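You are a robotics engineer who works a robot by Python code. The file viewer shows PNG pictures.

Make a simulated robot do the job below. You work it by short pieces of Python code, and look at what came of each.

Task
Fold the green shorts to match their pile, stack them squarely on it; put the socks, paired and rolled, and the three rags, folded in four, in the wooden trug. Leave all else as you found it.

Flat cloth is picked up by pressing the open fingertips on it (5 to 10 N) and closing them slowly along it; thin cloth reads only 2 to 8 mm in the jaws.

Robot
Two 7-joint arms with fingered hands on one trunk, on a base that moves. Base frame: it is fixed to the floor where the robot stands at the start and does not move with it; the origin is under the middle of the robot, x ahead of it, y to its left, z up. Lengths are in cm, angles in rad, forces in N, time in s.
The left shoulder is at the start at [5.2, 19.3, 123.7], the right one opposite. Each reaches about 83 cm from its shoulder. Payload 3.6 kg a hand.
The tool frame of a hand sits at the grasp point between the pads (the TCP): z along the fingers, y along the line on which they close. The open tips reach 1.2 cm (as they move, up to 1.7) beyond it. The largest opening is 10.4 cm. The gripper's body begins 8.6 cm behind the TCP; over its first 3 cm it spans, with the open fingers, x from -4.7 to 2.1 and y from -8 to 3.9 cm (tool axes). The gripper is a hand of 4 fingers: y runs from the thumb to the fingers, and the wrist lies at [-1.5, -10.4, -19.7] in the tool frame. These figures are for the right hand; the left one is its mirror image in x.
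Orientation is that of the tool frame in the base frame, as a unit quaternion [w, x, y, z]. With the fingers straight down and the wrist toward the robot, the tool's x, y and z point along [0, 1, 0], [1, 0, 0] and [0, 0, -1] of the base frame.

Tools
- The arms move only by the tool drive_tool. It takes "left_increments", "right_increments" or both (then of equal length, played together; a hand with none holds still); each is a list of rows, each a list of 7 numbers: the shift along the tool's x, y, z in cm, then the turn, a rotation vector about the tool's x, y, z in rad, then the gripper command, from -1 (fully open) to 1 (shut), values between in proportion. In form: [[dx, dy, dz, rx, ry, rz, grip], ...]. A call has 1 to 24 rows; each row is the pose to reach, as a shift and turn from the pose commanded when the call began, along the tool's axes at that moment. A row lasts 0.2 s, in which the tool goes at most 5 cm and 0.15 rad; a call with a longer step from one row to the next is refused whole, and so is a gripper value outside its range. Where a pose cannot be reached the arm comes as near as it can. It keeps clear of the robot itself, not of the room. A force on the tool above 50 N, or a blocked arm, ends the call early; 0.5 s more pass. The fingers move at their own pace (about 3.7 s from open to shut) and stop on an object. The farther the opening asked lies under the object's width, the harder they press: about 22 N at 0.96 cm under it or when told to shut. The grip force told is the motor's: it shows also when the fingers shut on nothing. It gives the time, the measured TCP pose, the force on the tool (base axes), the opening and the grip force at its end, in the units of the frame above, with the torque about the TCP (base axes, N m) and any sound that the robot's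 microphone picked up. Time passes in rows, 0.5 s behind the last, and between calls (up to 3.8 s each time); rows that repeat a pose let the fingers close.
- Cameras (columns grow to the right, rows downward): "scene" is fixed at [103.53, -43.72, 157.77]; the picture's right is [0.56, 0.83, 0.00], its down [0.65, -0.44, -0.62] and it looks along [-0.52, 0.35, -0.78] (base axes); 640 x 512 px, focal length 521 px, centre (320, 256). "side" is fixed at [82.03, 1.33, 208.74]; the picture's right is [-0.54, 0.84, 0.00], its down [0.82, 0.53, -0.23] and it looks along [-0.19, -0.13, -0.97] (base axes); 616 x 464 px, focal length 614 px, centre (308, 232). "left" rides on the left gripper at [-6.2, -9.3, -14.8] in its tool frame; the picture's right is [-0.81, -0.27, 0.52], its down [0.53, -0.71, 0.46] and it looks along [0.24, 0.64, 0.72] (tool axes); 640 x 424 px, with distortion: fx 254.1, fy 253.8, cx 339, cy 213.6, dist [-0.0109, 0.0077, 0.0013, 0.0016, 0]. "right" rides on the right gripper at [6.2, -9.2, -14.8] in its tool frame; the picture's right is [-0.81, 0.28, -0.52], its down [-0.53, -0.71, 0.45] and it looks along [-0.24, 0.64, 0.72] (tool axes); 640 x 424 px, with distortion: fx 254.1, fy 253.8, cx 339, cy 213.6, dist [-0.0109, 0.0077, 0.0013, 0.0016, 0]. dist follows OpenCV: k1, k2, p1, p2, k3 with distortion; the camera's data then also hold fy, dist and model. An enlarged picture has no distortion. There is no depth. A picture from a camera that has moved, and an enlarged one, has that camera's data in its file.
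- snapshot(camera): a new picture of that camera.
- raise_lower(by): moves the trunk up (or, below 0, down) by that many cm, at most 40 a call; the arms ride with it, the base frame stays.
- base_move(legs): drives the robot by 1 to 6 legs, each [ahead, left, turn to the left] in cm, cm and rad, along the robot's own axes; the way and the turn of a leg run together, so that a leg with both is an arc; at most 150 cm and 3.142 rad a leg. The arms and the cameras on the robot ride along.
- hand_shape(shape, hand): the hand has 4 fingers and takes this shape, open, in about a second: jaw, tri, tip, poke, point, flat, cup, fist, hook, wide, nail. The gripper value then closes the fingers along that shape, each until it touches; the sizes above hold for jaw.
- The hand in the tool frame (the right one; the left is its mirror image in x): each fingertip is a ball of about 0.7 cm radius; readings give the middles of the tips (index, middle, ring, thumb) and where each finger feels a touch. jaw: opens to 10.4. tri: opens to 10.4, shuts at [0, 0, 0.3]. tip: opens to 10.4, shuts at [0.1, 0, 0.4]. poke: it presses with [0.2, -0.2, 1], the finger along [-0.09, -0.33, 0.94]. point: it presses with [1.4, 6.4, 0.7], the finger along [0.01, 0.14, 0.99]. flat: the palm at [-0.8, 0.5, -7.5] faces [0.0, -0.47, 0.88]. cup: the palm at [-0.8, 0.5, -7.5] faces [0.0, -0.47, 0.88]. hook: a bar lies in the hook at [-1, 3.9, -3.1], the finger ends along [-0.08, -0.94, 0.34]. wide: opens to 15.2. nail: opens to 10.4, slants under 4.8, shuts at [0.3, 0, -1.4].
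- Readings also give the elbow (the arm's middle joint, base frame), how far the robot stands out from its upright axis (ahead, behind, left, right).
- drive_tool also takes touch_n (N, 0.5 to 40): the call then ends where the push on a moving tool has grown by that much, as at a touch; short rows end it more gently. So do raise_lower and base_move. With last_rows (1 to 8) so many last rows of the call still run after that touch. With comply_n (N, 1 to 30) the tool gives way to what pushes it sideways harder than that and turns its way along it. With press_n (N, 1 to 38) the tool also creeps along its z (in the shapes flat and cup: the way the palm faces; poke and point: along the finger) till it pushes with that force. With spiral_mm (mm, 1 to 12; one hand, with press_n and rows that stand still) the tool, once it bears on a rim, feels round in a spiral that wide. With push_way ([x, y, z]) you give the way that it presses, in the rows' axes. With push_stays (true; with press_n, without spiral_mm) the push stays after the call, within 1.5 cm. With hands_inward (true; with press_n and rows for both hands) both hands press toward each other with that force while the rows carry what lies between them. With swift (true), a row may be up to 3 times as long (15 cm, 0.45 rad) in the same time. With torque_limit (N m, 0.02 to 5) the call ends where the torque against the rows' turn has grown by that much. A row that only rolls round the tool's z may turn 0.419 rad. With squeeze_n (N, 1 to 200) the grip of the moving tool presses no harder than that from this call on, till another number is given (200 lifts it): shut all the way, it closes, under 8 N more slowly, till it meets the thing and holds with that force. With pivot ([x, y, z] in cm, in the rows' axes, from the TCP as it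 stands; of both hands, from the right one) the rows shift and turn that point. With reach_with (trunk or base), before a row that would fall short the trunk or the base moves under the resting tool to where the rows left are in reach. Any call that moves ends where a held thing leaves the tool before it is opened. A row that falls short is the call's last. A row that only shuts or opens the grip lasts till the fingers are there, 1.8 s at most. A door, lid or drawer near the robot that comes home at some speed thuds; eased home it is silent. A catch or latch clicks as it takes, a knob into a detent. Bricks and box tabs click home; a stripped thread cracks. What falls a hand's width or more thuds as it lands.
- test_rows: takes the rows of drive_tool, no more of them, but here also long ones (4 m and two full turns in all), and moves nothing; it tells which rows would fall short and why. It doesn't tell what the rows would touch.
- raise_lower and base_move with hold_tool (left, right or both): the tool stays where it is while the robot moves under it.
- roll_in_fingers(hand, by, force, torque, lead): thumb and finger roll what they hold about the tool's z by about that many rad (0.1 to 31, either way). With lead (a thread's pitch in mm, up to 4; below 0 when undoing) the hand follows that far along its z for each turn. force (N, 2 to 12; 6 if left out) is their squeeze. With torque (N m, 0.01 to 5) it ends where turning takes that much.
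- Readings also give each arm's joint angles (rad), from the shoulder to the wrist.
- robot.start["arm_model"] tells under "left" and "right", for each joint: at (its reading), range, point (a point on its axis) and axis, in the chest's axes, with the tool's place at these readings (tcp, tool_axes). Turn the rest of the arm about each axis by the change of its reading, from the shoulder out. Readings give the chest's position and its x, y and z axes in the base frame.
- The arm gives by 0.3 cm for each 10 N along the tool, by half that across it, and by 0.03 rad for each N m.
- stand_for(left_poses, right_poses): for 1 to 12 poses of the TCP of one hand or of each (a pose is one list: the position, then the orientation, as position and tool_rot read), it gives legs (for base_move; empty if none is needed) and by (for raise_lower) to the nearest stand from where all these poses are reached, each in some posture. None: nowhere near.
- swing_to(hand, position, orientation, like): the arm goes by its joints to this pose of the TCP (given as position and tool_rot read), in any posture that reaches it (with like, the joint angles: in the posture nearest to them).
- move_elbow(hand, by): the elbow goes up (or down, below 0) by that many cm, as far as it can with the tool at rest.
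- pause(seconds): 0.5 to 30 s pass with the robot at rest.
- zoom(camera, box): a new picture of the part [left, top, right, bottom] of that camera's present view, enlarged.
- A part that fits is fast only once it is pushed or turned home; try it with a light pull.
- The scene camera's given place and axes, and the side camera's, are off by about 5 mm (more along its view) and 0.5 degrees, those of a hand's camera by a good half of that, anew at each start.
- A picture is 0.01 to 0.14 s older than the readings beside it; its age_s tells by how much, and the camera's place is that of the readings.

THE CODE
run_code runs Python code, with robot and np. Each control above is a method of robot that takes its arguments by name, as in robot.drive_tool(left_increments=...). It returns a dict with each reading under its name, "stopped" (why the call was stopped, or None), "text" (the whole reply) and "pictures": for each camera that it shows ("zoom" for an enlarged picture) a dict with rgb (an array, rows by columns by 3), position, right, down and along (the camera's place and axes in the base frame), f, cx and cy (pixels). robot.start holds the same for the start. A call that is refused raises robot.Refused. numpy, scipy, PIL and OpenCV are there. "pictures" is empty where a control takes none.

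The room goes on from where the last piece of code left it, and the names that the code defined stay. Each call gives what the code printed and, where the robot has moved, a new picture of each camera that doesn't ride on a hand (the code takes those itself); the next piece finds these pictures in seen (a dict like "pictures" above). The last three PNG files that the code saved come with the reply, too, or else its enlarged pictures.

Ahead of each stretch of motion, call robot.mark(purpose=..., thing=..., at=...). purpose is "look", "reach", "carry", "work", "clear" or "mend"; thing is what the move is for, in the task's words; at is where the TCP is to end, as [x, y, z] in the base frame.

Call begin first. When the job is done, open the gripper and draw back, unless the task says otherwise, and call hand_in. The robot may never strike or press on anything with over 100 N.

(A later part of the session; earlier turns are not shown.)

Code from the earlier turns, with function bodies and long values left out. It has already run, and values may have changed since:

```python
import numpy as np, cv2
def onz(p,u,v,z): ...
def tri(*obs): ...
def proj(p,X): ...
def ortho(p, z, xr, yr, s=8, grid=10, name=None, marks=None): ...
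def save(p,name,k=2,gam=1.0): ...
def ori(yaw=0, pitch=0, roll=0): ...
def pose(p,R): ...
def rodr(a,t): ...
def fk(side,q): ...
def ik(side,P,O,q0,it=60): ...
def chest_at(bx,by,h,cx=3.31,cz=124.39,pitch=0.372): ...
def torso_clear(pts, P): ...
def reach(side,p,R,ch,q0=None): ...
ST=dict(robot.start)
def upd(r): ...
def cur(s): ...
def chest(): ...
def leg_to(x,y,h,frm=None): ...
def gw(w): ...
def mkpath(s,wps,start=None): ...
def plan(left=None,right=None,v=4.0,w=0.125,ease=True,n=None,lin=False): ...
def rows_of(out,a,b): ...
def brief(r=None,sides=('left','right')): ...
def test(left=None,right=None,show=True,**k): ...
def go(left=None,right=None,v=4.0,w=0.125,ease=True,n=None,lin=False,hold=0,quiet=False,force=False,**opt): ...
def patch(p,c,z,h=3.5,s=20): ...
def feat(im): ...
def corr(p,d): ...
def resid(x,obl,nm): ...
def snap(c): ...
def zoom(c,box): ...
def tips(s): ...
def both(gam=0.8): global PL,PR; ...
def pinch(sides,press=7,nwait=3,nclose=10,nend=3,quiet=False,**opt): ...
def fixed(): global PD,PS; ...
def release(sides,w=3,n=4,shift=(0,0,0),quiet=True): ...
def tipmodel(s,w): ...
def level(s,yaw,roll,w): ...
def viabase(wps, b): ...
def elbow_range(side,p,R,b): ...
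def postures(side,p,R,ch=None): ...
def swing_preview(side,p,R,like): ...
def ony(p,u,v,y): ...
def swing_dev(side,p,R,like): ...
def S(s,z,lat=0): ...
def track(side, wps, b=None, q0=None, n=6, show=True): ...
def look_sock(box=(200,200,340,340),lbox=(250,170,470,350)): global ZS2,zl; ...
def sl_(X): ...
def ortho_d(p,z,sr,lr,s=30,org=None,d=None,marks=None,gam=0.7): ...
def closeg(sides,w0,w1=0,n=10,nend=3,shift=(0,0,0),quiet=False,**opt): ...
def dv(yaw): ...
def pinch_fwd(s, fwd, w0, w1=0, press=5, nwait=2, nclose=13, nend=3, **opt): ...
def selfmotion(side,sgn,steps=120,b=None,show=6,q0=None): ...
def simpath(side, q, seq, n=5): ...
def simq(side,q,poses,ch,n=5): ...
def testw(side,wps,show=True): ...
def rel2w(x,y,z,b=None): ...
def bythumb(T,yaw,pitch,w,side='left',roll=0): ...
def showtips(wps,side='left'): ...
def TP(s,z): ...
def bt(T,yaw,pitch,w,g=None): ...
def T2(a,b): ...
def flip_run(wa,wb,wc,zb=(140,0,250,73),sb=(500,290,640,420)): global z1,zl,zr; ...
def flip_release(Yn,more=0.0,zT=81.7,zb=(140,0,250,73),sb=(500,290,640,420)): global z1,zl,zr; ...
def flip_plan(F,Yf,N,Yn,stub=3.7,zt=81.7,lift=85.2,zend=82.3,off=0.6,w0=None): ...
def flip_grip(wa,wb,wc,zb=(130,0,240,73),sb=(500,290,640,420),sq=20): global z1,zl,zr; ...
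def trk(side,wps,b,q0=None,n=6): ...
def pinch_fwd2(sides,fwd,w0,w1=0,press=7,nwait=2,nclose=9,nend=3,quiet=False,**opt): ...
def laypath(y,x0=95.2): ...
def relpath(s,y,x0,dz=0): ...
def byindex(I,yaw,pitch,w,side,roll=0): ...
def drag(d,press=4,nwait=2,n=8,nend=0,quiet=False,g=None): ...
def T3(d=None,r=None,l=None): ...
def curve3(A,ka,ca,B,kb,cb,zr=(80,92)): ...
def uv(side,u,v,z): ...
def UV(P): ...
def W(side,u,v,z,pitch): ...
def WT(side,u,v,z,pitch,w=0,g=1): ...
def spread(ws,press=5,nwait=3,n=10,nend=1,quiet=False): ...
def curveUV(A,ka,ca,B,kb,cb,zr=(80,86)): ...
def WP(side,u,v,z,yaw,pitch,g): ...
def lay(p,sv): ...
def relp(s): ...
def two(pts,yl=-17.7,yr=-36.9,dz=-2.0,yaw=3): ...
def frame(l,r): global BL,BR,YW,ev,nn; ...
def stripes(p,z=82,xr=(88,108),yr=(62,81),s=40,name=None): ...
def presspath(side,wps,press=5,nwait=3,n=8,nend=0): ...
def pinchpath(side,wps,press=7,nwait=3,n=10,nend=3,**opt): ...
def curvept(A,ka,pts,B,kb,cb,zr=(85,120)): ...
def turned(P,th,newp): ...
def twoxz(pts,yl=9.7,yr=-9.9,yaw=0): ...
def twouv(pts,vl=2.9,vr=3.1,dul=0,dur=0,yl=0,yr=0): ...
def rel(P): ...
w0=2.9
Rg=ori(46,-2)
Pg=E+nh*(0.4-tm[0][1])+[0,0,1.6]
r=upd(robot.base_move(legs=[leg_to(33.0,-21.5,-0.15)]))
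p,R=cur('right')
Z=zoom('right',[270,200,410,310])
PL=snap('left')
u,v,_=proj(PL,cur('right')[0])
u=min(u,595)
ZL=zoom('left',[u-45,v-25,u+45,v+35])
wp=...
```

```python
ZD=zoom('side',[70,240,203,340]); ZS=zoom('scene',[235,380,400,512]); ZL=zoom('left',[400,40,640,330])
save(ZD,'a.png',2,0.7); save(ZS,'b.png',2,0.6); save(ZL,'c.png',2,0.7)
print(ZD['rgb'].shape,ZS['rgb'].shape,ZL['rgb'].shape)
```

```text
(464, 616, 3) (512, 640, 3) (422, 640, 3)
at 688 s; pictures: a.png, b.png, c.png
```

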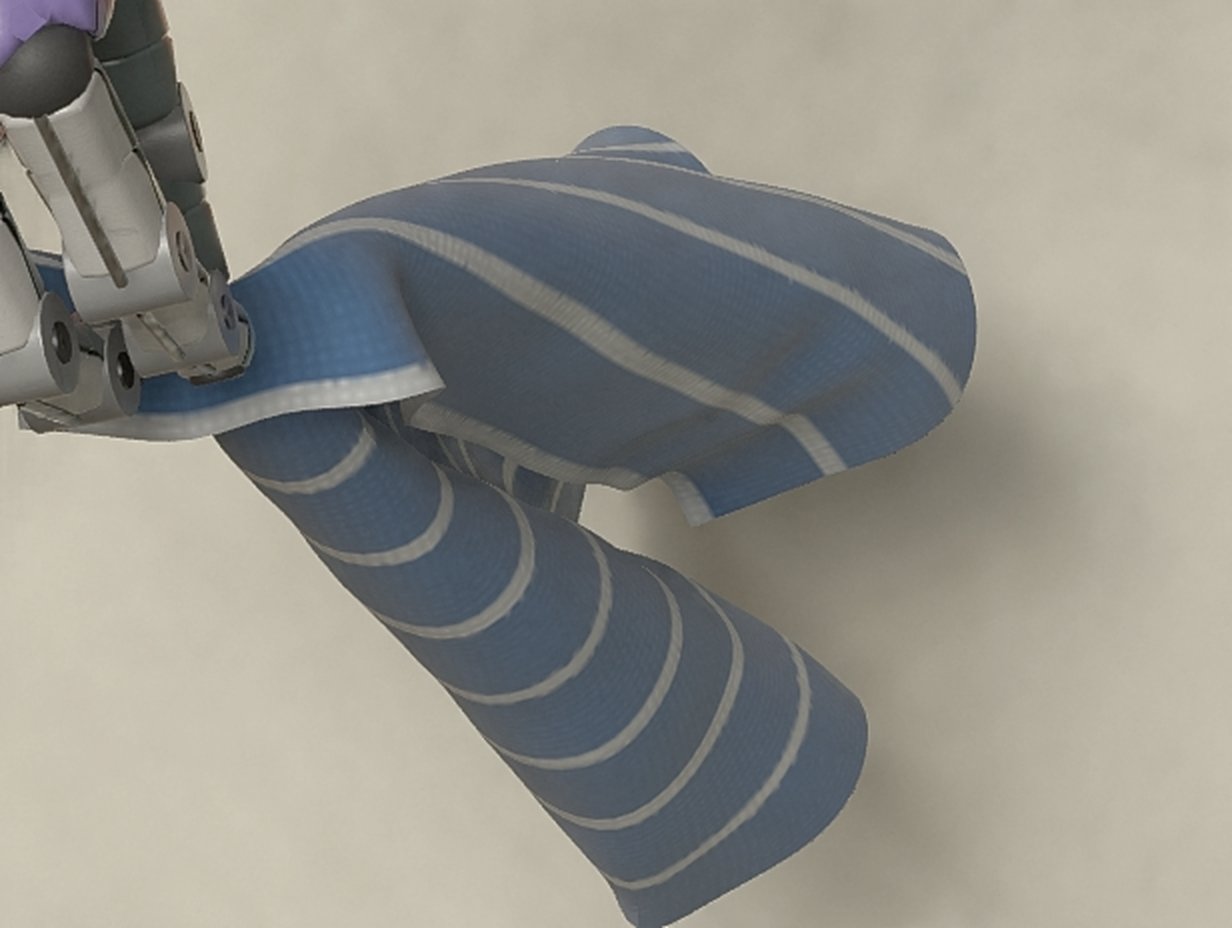

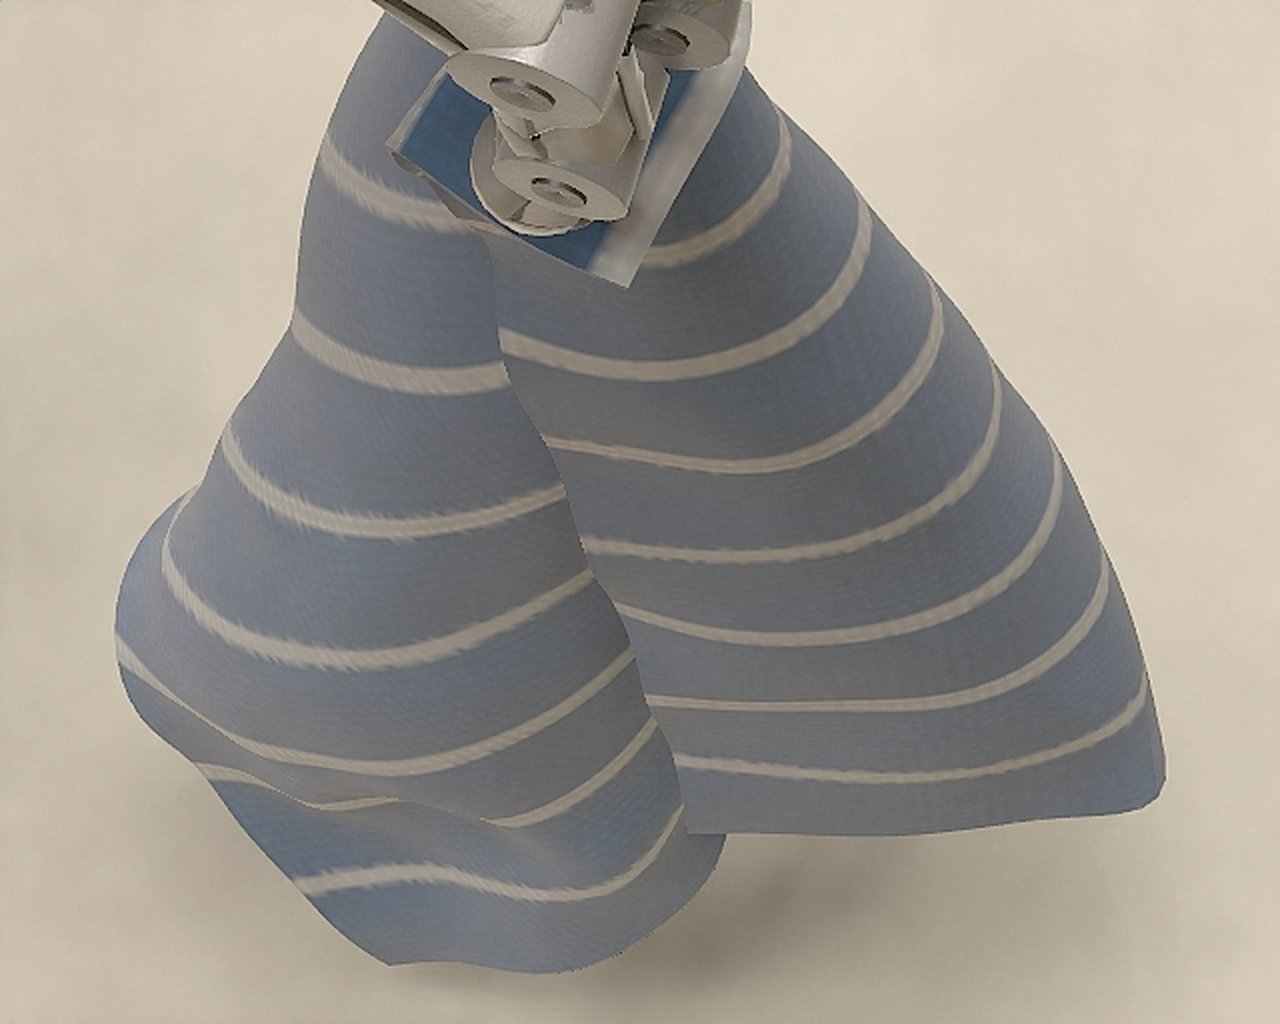

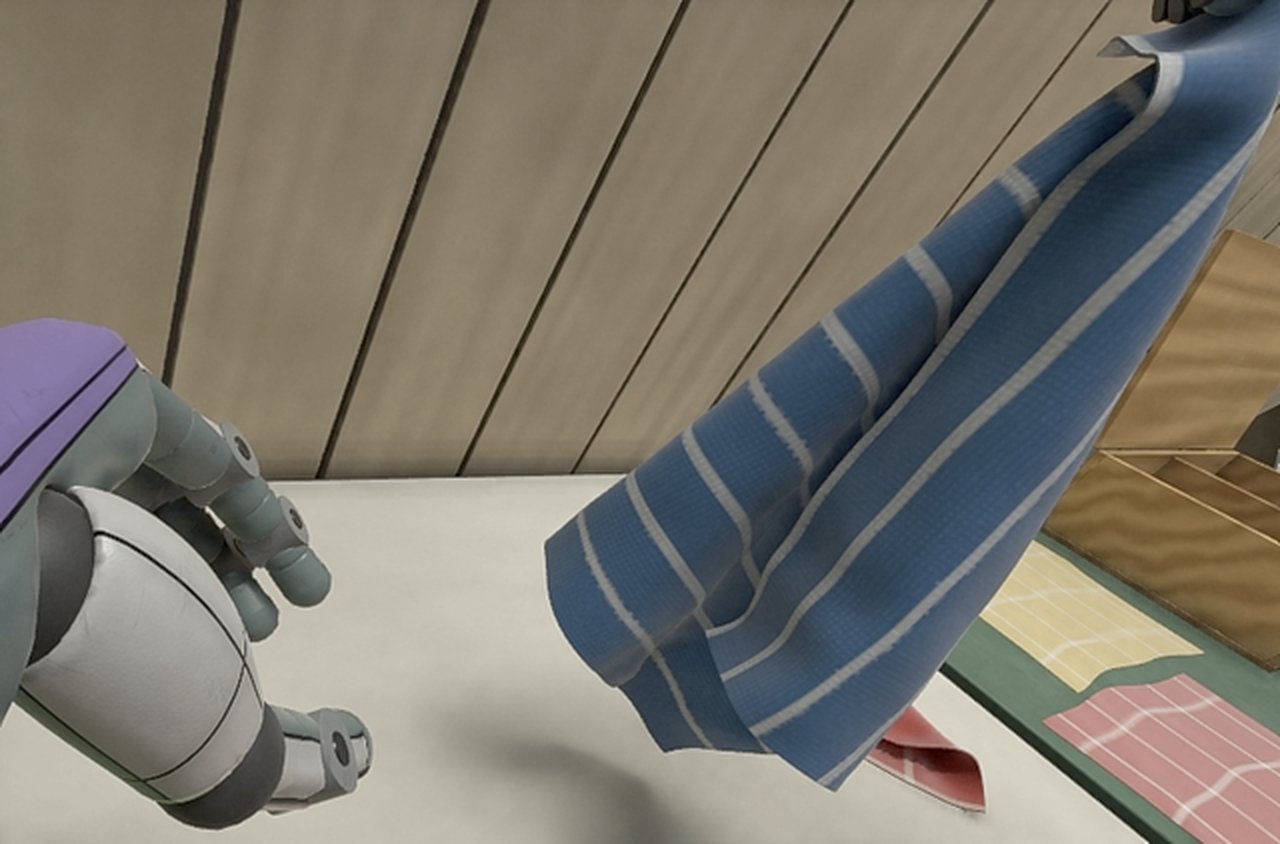

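```python
print('corner b2',tri((ZD,695/2,526/2),(ZL,706/2,632/2)))
print('stripe1 end',tri((ZD,836/2,472/2),(ZL,724/2,680/2)))
print('stripe2 end',tri((ZD,957/2,400/2),(ZL,755/2,735/2)))
print('stripe3 end',tri((ZD,966/2,270/2),(ZL,822/2,783/2)))
print('hem top',tri((ZD,443/2,386/2),(ZL,1155/2,56/2)))
print('corner b1',tri((ZD,20/2,428/2),(ZS,628/2,288/2),(ZL,1098/2,56/2)))
print('b3',tri((ZS,390/2,965/2),(ZL,665/2,752/2)))
print('lobe',tri((ZD,866/2,740/2),(ZL,546/2,545/2)), tri((ZS,1163/2,790/2),(ZL,546/2,545/2)))
hemD=[(443,386),(400,405),(410,425),(460,450),(520,470),(580,484),(630,489),(662,476),(680,500),(695,526)]
H=curvept(ZL,2,[(1135,118),(1060,185),(1000,255),(940,345),(870,430),(810,500),(770,565),(745,610),(706,632)],ZD,2,hemD,(90,120))
for z in (95,97,99): print(z,'b4',onz(ZS,688/2,832/2,z).round(1))
```

```text
corner b2 (array([ 86.48, -31.55,  93.46]), [0.04, 0.04])
stripe1 end (array([ 84.02, -29.8 ,  93.53]), [0.06, 0.06])
stripe2 end (array([ 81.49, -28.58,  93.61]), [0.05, 0.05])
stripe3 end (array([ 79.24, -30.06,  93.34]), [0.03, 0.03])
hem top (array([ 86.28, -29.77, 116.01]), [0.28, 0.28])
corner b1 (array([ 90.25, -35.1 , 116.44]), [0.06, 0.07, 0.01])
b3 (array([ 86.57, -38.08,  82.08]), [0.1, 0.1])
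lobe (array([ 89.13, -24.5 ,  96.02]), [1.51, 1.51]) (array([ 93.46, -27.84,  92.77]), [0.1, 0.1])
[ 86.21 -30.41 114.7 ] 0.3
[ 86.92 -31.18 112.8 ] 0.3
[ 87.08 -31.46 110.61] 0.2
[ 87.29 -32.9  107.41] 0.3
[ 85.83 -29.48 104.71] 0.2
[ 86.83 -31.88 100.74] 0.1
[ 87.58 -34.95  96.2 ] 0.1
[ 88.   -37.29  92.46] 0.1
[ 86.46 -31.63  93.42] 0.3
95 b4 [ 90.5 -34.4  95. ]
97 b4 [ 90.9 -34.7  97. ]
99 b4 [ 91.3 -35.   99. ]
at 688 s; pictures: none, as the robot has not moved
```

```python
robot.mark(purpose='carry',thing='blue rag',at=[86,0,108.5])
go(right=[(np.array([86.7,-31,114.]),ori(45,30),1),(np.array([86,-27.5,108.5]),ori(45,26),1)],
   left=[(np.array([83.5,-6,96.5]),ori(-4,6,-52),gw(2.8)),(np.array([83,-4,93.5]),ori(-4,6,-55),gw(2.8))],v=2.2,quiet=True)
r=upd(robot.base_move(legs=[leg_to(33.1,8.2,-0.148)])); brief(r)
both(); fixed()
```

```text
>> stops so far: 1
left [82.75 25.13 93.52] z [ 0.01 -0.82 -0.57] y [ 0.99 -0.05  0.1 ] F [0.0, 0.0, -0.2] w 2.9 ff 0.1 elb [47.9, 54.2, 113.2]
right [ 86.06   1.64 108.52] z [ 0.3   0.31 -0.9 ] y [0.63 0.64 0.44] F [0.3, -0.3, -0.7] w 0.59 ff 13.7 elb [56.1, -29.2, 107.3]
t 692.8 base [32.73, 7.53, -0.131] chest [36.13, 6.77, 124.6] pitch 0.368 [-46.6, 7.0]
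at 694 s; pictures: scene, side, a.png, b.png
```

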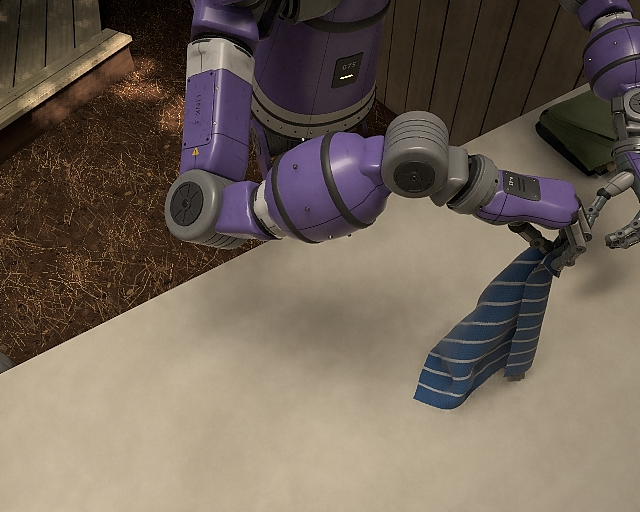

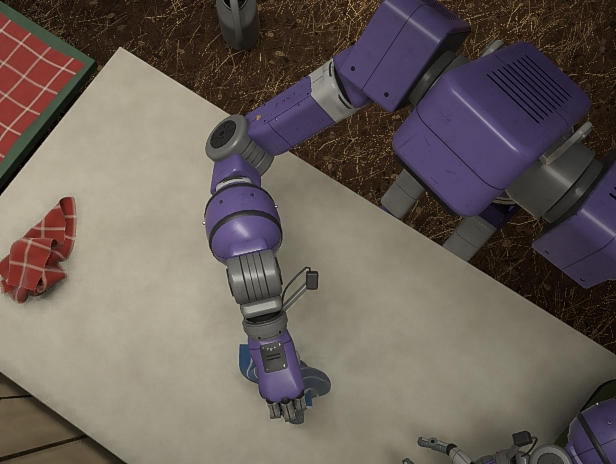

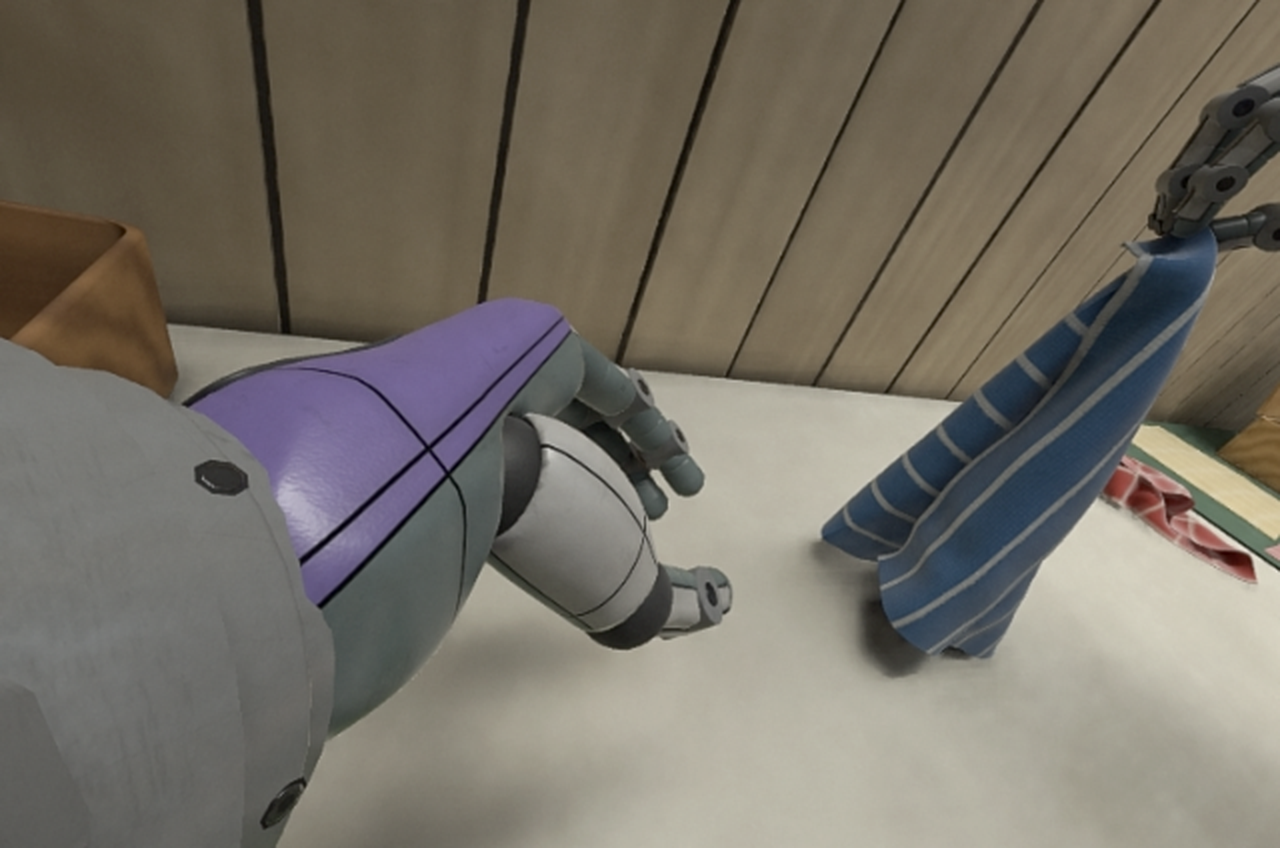

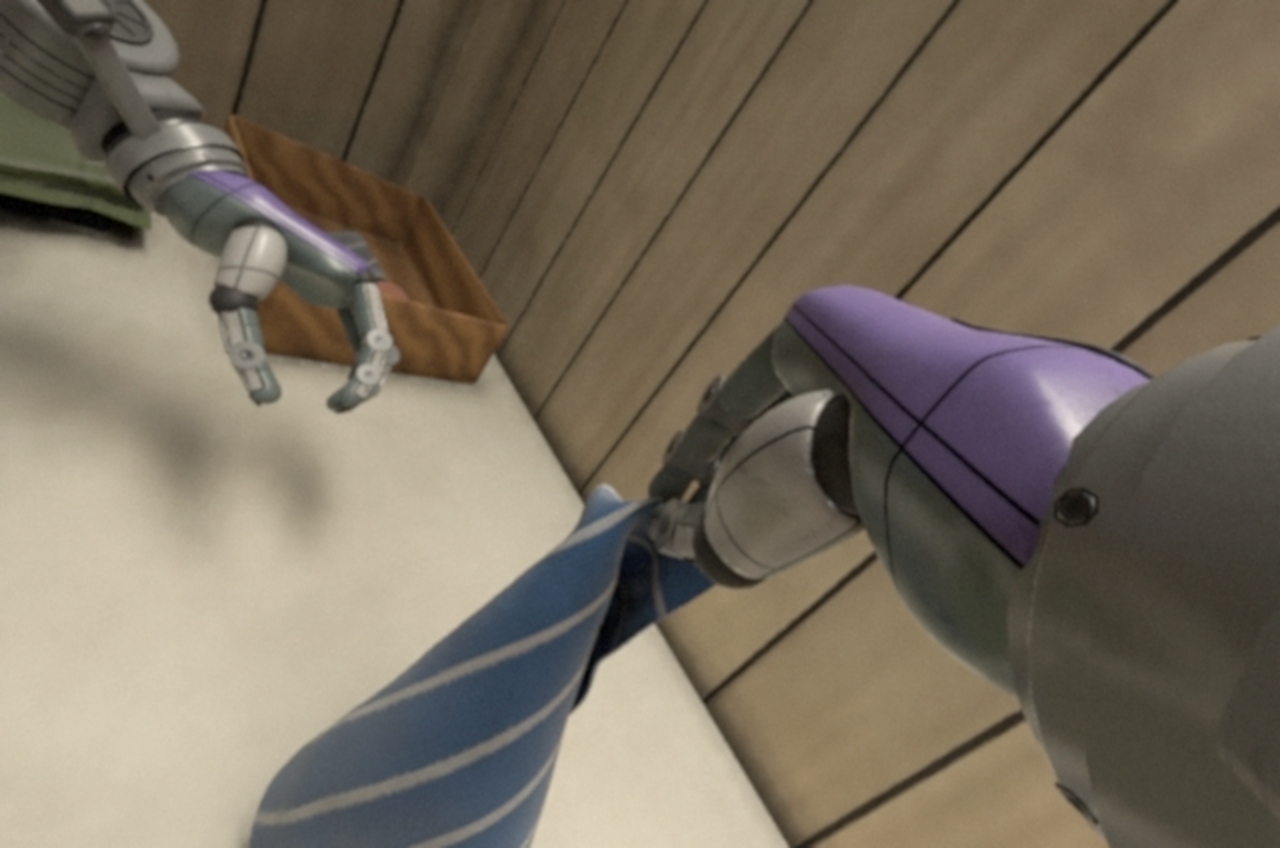

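```python
ZD=zoom('side',[235,335,355,425]); ZS=zoom('scene',[400,235,590,415]); ZL=zoom('left',[390,200,570,350])
save(ZD,'a.png',2,0.7); save(ZS,'b.png',2,0.6); save(ZL,'c.png',2,0.7)
```

```text
at 695 s; pictures: a.png, b.png, c.png
```

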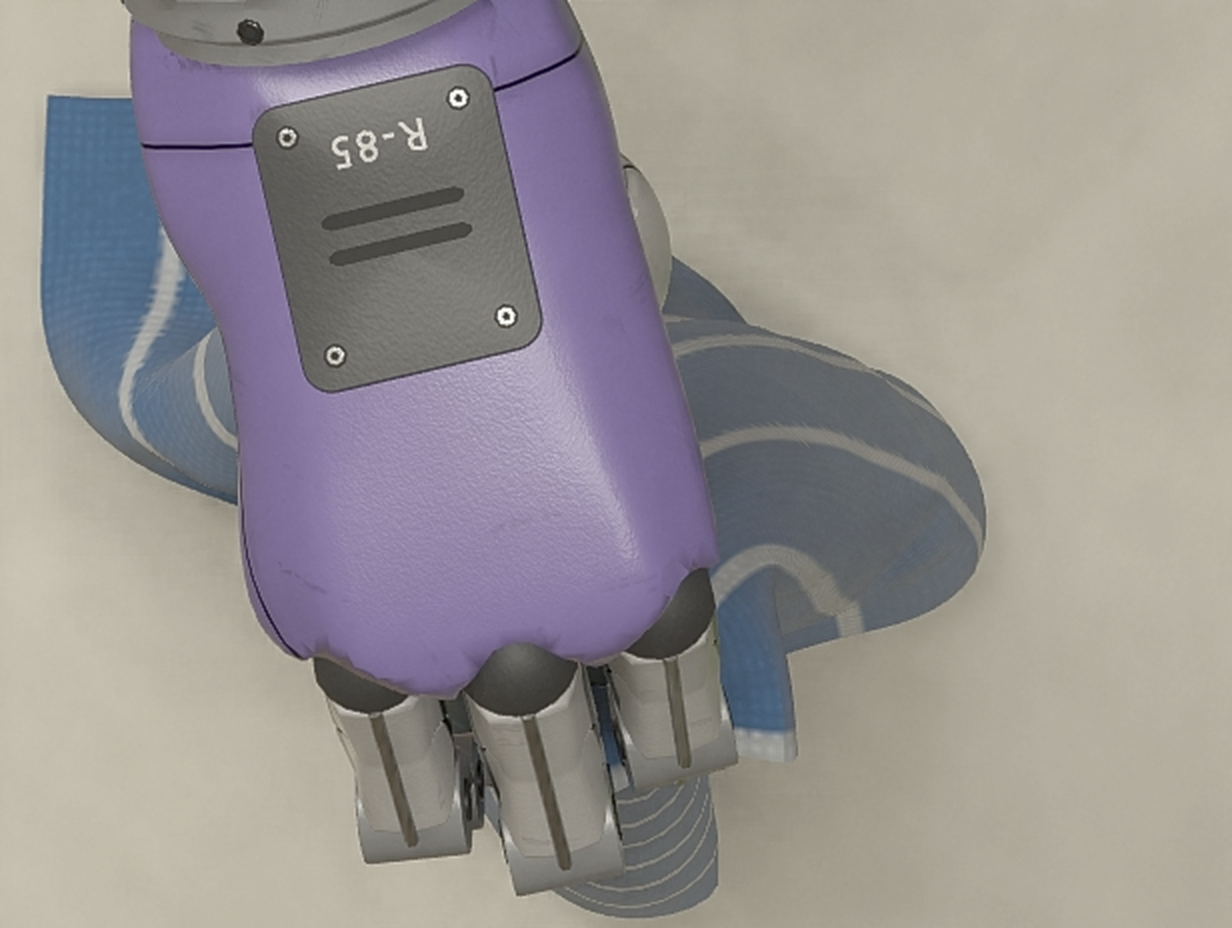

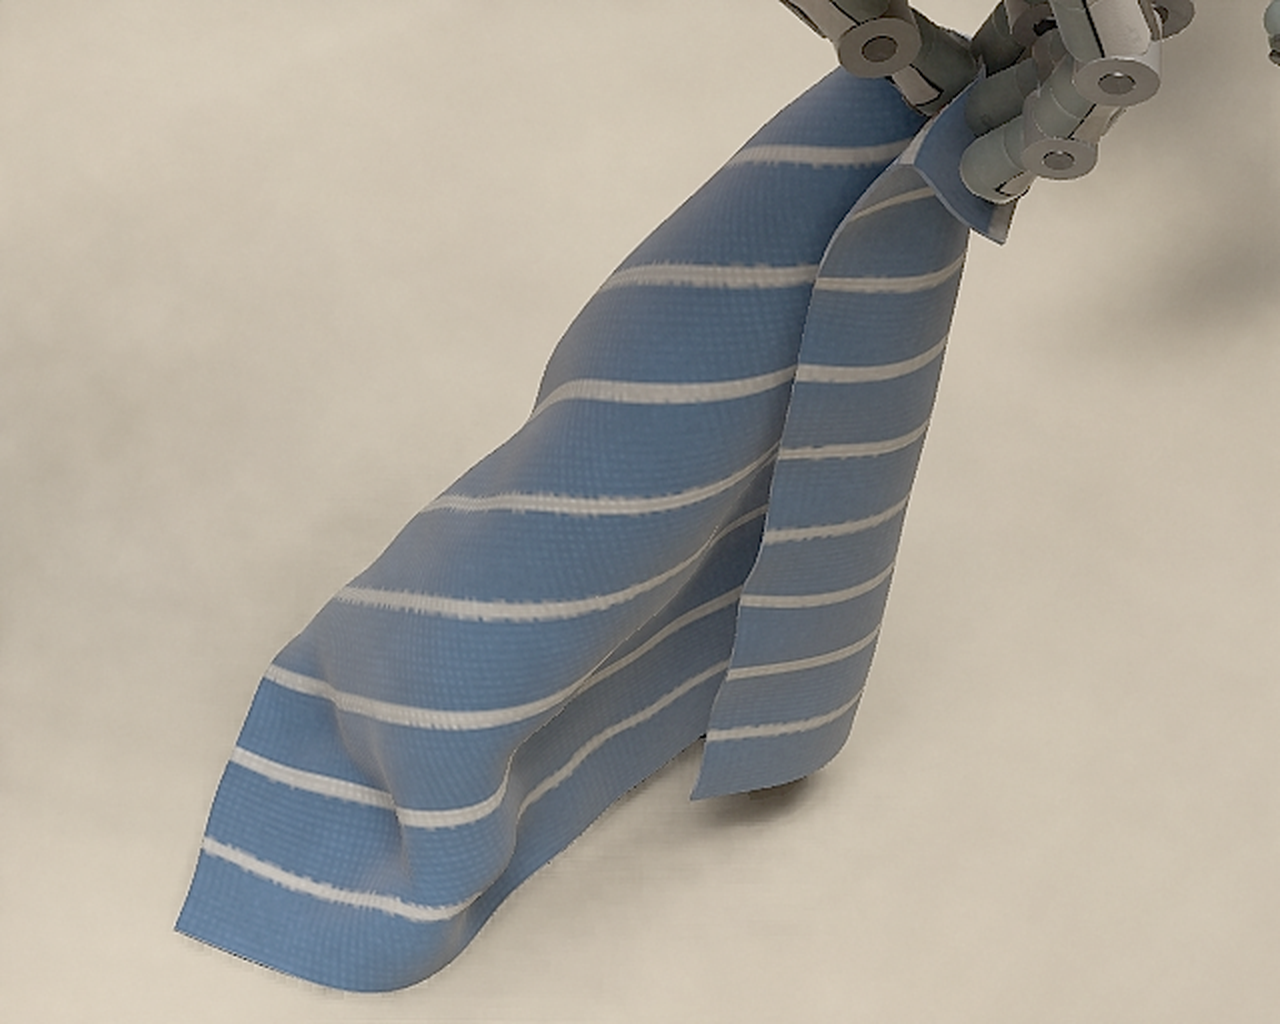

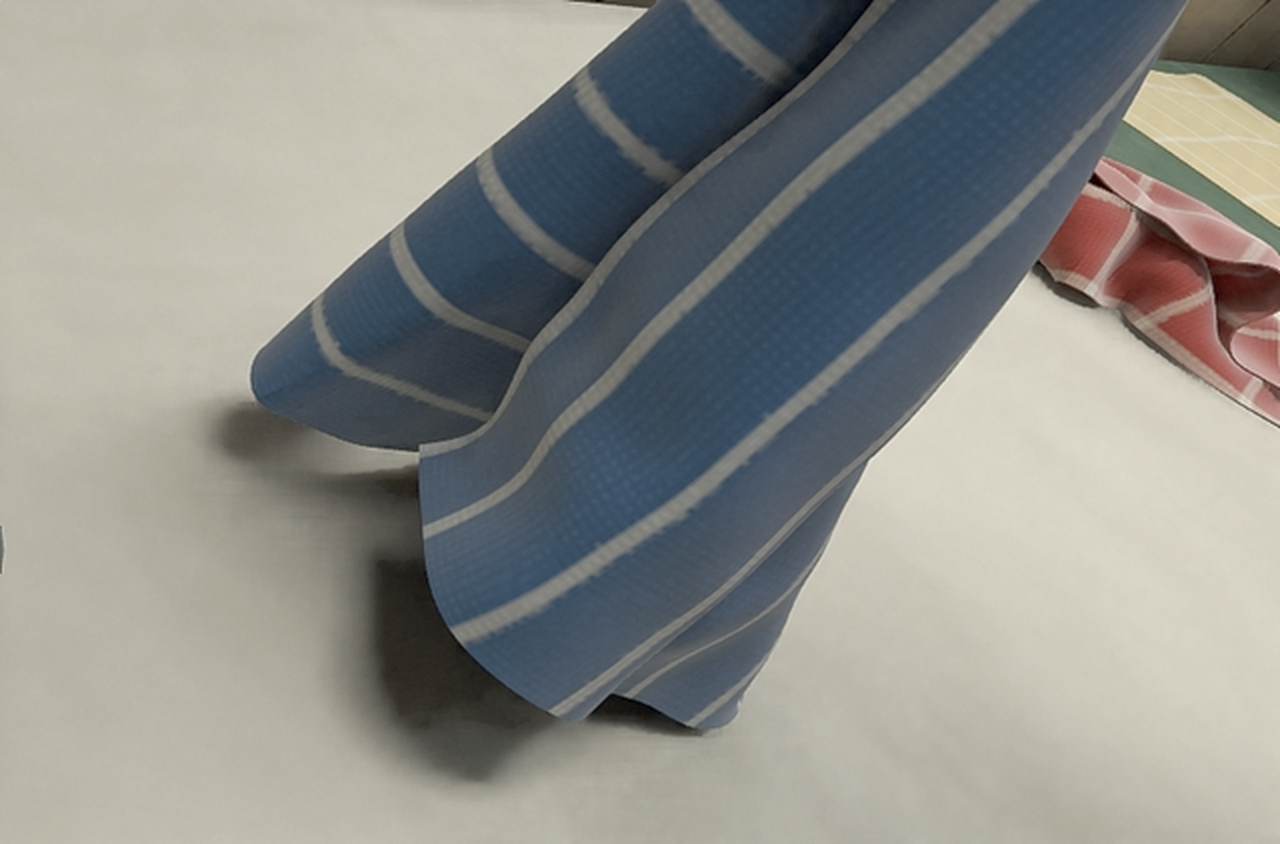

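```python
s1=tri((ZD,850/2,634/2),(ZL,425/2,533/2)); print('s1',s1)
print('s2',tri((ZD,980/2,550/2),(ZL,462/2,640/2)))
print('s3',tri((ZD,935/2,410/2),(ZL,556/2,712/2)))
for z in (83.5,84,84.5,85): 
    P=onz(ZL,420/2,446/2,z); print(z,P.round(2),np.linalg.norm(P-s1[0]).round(2),np.round(proj(ZD,P)[:2])*2)
print('lobe2 tip',tri((ZD,680/2,912/2),(ZL,252/2,375/2),(ZS,840/2,765/2)))
print('b4',onz(ZS,692/2,799/2,83.5))
print('b3',onz(ZS,176/2,930/2,80.2),onz(ZD,49/2,96/2,80.2))
for z in (81,82,83): print(z,onz(ZL,418/2,450/2,z).round(1),onz(ZL,330/2,435/2,z).round(1),onz(ZS,700/2,738/2,z).round(1),onz(ZS,600/2,815/2,z).round(1))
```

```text
s1 (array([84.16,  5.75, 84.1 ]), [0.02, 0.02])
s2 (array([81.54,  7.  , 84.12]), [0.02, 0.02])
s3 (array([79.83,  4.89, 83.41]), [0.04, 0.04])
83.5 [86.83  2.9  83.5 ] 3.95 [648. 668.]
84 [86.52  3.6  84.  ] 3.19 [688. 676.]
84.5 [86.21  4.31 84.5 ] 2.54 [728. 684.]
85 [85.89  5.01 85.  ] 2.09 [768. 692.]
lobe2 tip (array([90.82,  5.19, 81.56]), [0.85, 0.48, 0.75])
b4 [90.18171564 -0.71000567 83.5       ]
b3 [ 84.41255151 -13.34756569  80.2       ] [ 84.27271386 -13.20219164  80.2       ]
81 [88.3 -0.4 81. ] [89.1  2.5 81. ] [88.5  2.3 81. ] [88.6 -1.7 81. ]
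82 [87.7  1.  82. ] [88.5  3.8 82. ] [88.7  1.7 82. ] [88.8 -2.3 82. ]
83 [87.   2.4 83. ] [87.8  5.  83. ] [88.9  1.1 83. ] [89.  -2.8 83. ]
at 695 s; pictures: none, as the robot has not moved
```

```python
wr=[(np.array([85.3,0,104.5]),ori(44,25),1),(np.array([83,-5.5,99.5]),ori(32,20),1),(np.array([80.5,-12,93.8]),ori(10,12),1)]
wl=[(np.array([83.5,22,93.7]),ori(-10,5,-42),gw(2.9)),(np.array([84.5,18,93.7]),ori(-17,3,-24),gw(2.9)),(np.array([85.5,14,93]),ori(-23,1,-6),gw(2.9))]
track('right',wr); track('left',wl)
robot.mark(purpose='work',thing='blue rag',at=[80.5,-12,93.8])
go(left=wl,right=wr,v=1.9)
both(); fixed()
ZS=zoom('scene',[380,250,590,418]); save(ZS,'c.png',2,0.7)
```

```text
[ 85.   0. 104.] err 0.0 [ 1.12  0.57 -0.7   1.95  0.98 -0.99  0.03] elb [ 54. -30. 106.] marg 0.57
[ 83.  -6. 100.] err 0.0 [ 0.96  0.68 -0.66  2.07  0.76 -1.03  0.23] elb [ 49. -33. 104.] marg 0.44
[ 80. -12.  94.] err 0.0 [ 0.78  0.7  -0.61  2.14  0.43 -1.21  0.56] elb [ 45. -33. 102.] marg 0.37
[84. 22. 94.] err 0.0 [ 1.05  1.3  -1.11  1.87  1.71 -0.29  0.37] elb [ 52.  54. 116.] marg 0.64
[84. 18. 94.] err 0.0 [ 1.22  1.14 -1.14  1.95  1.07 -0.67  0.82] elb [ 57.  51. 115.] marg 0.56
[86. 14. 93.] err 0.0 [ 1.35  0.91 -1.21  1.95  0.8  -1.03  0.85] elb [ 62.  46. 113.] marg 0.56
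>> left joints allow a turn about the tool's z of: [3.316, -2.443]
>> right joints allow a turn about the tool's z of: [1.745, -3.84]
>> stops so far: 1
left [85.51 14.06 93.01] z [-0.03 -0.1  -0.99] y [ 0.92 -0.39  0.02] F [0.5, 0.4, -0.2] w 2.9 ff 0.1 elb [61.8, 46.2, 113.4]
right [ 80.43 -11.91  93.78] z [ 0.2   0.03 -0.98] y [0.96 0.17 0.2 ] F [0.3, -0.2, -0.5] w 0.58 ff 14.5 elb [45.0, -32.7, 101.9]
t 697.9 base [32.72, 7.56, -0.131] chest [36.15, 6.87, 124.55] pitch 0.369 [-46.6, 7.0]
at 698 s; pictures: scene, side, a.png, b.png, c.png
```

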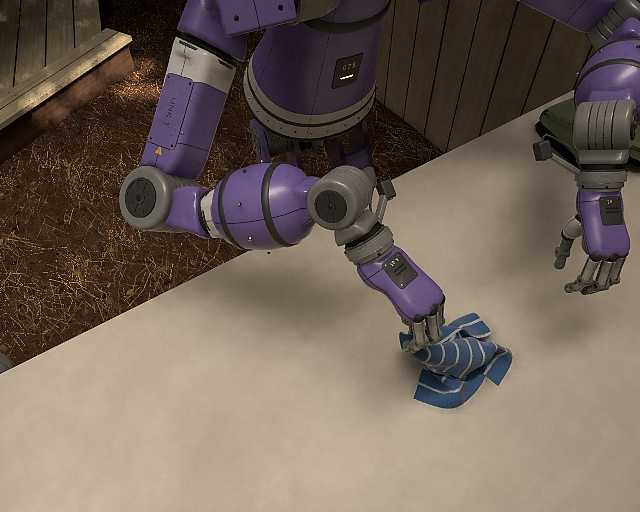

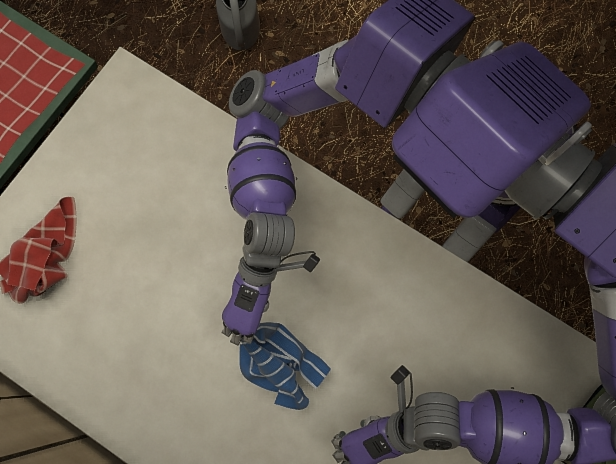

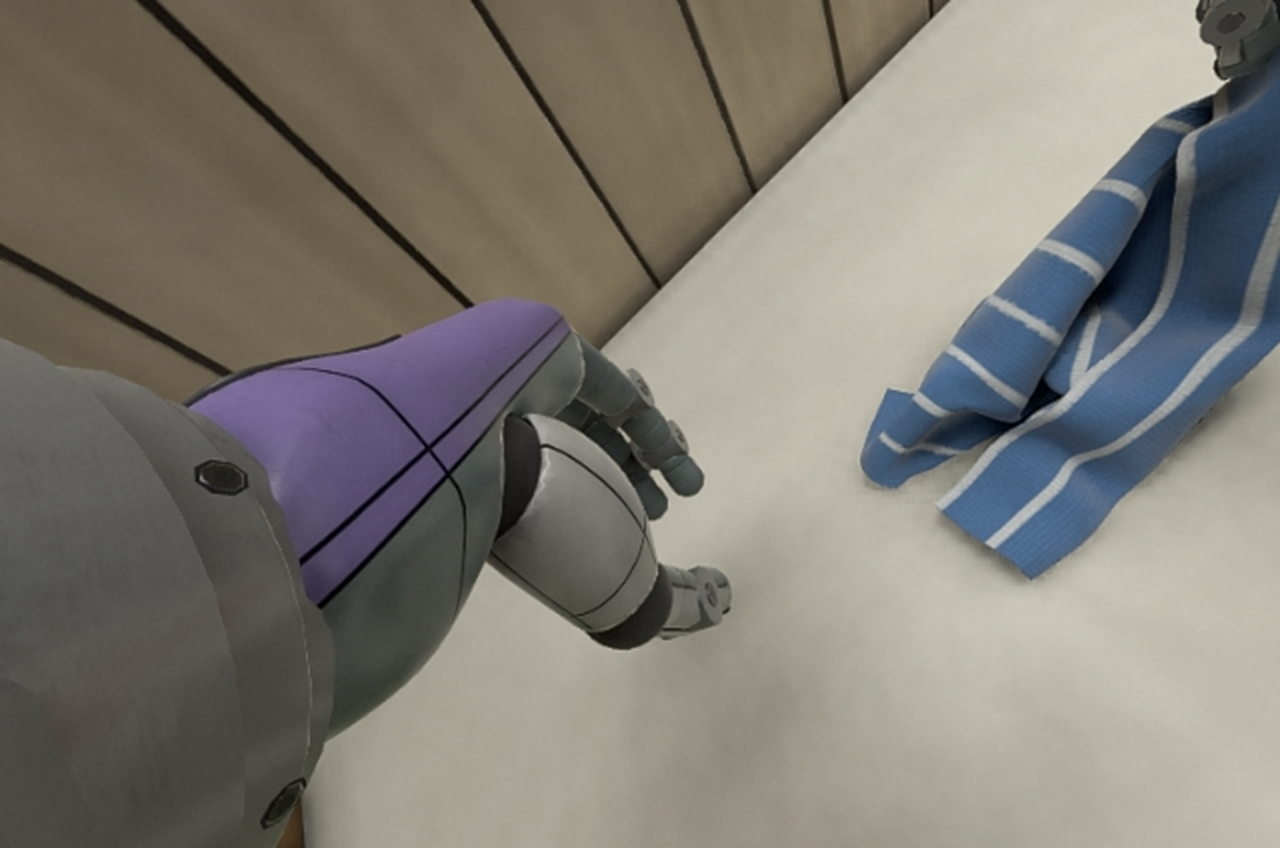

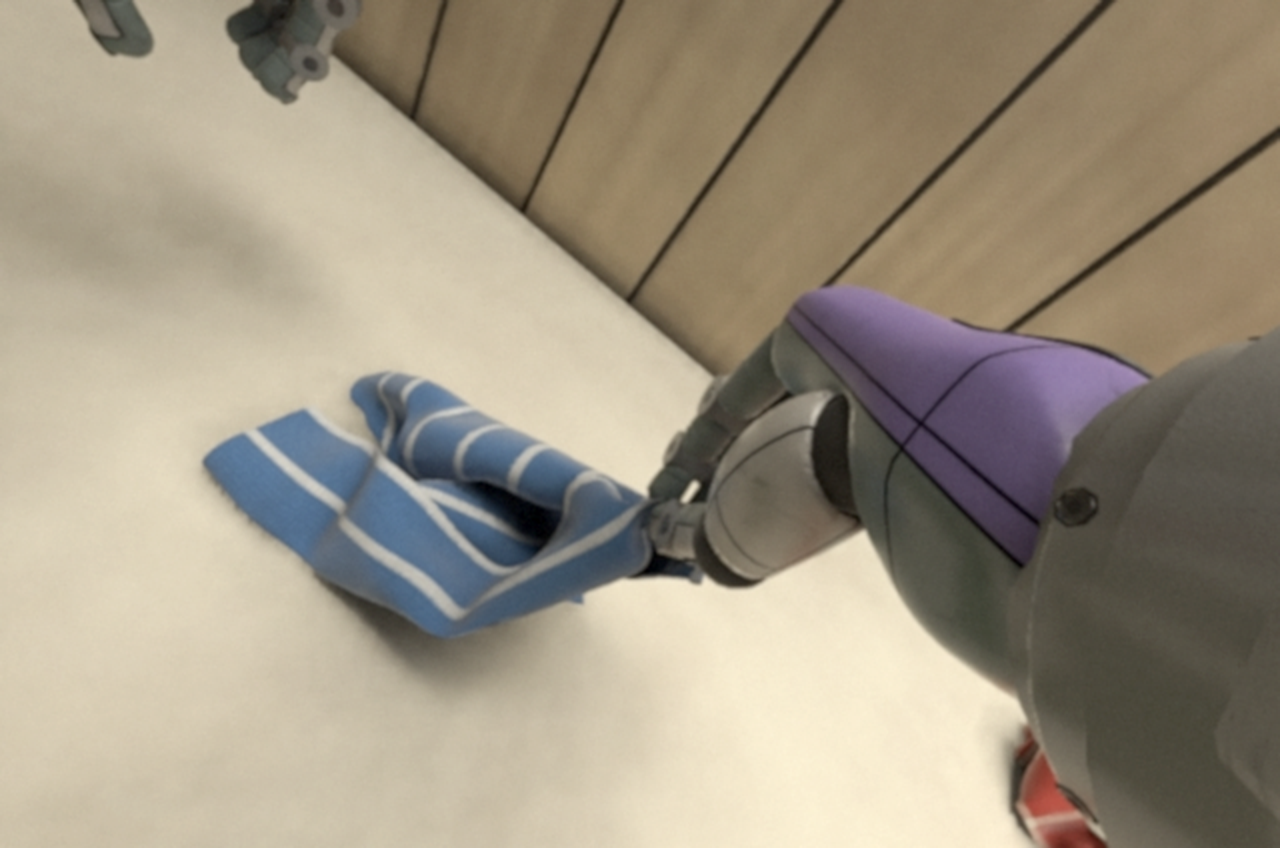

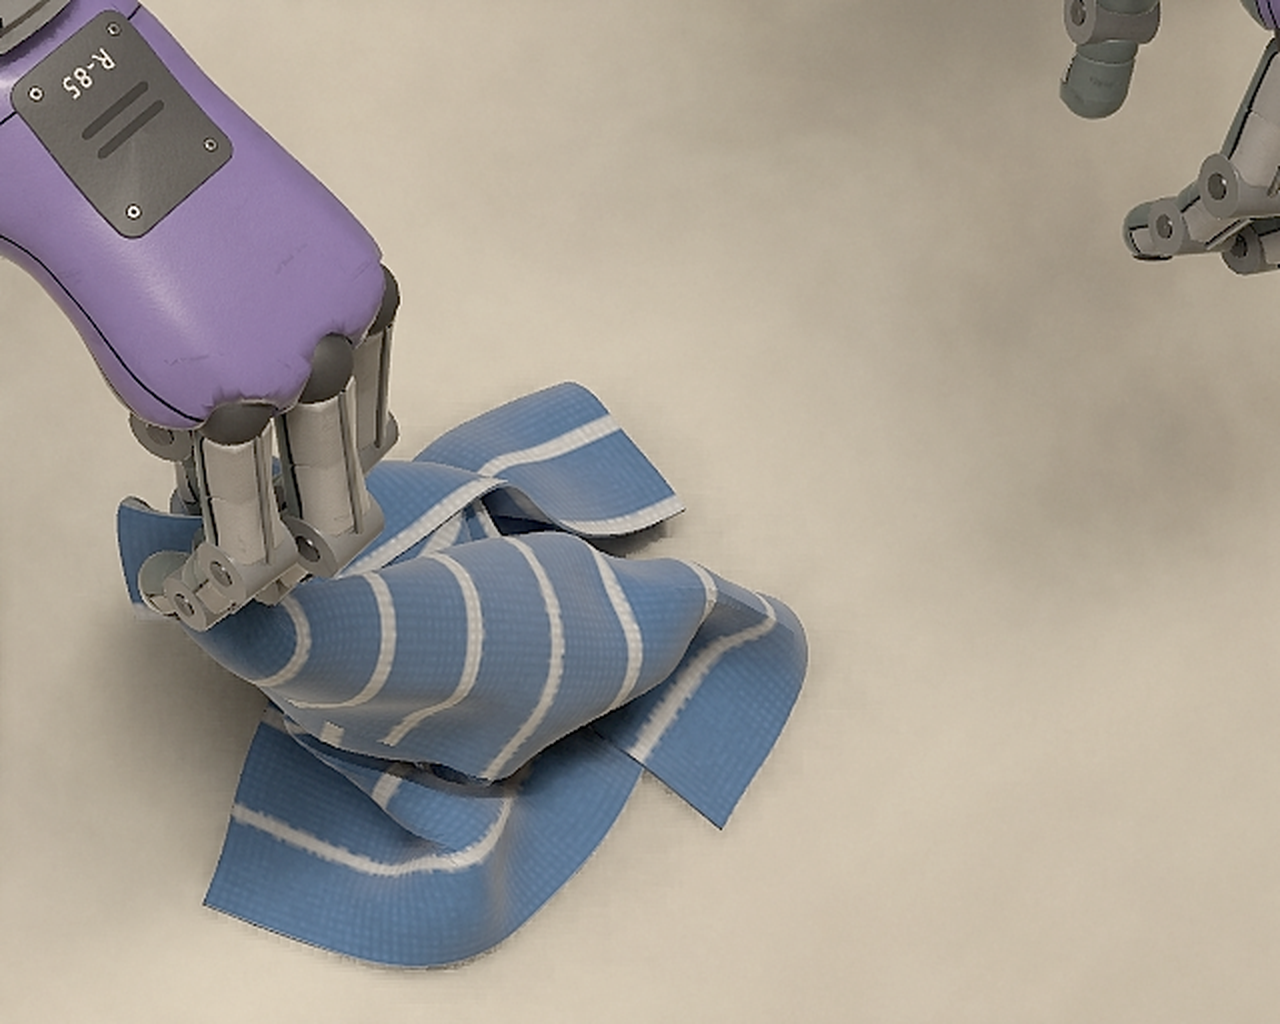

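```python
ZD=zoom('side',[245,325,355,408]); ZL=zoom('left',[420,170,600,300]); ZR=zoom('right',[90,170,250,310])
save(ZD,'a.png',2,0.7); save(ZL,'b.png',2,0.7)
a=ortho(ZD,80.6,(76,92),(-6,10),s=38,grid=2); b=ortho(ZL,80.6,(76,92),(-6,10),s=38,grid=2)
save(np.hstack([a,b]),'c.png',1,0.8)
```

```text
at 698 s; pictures: a.png, b.png, c.png
```

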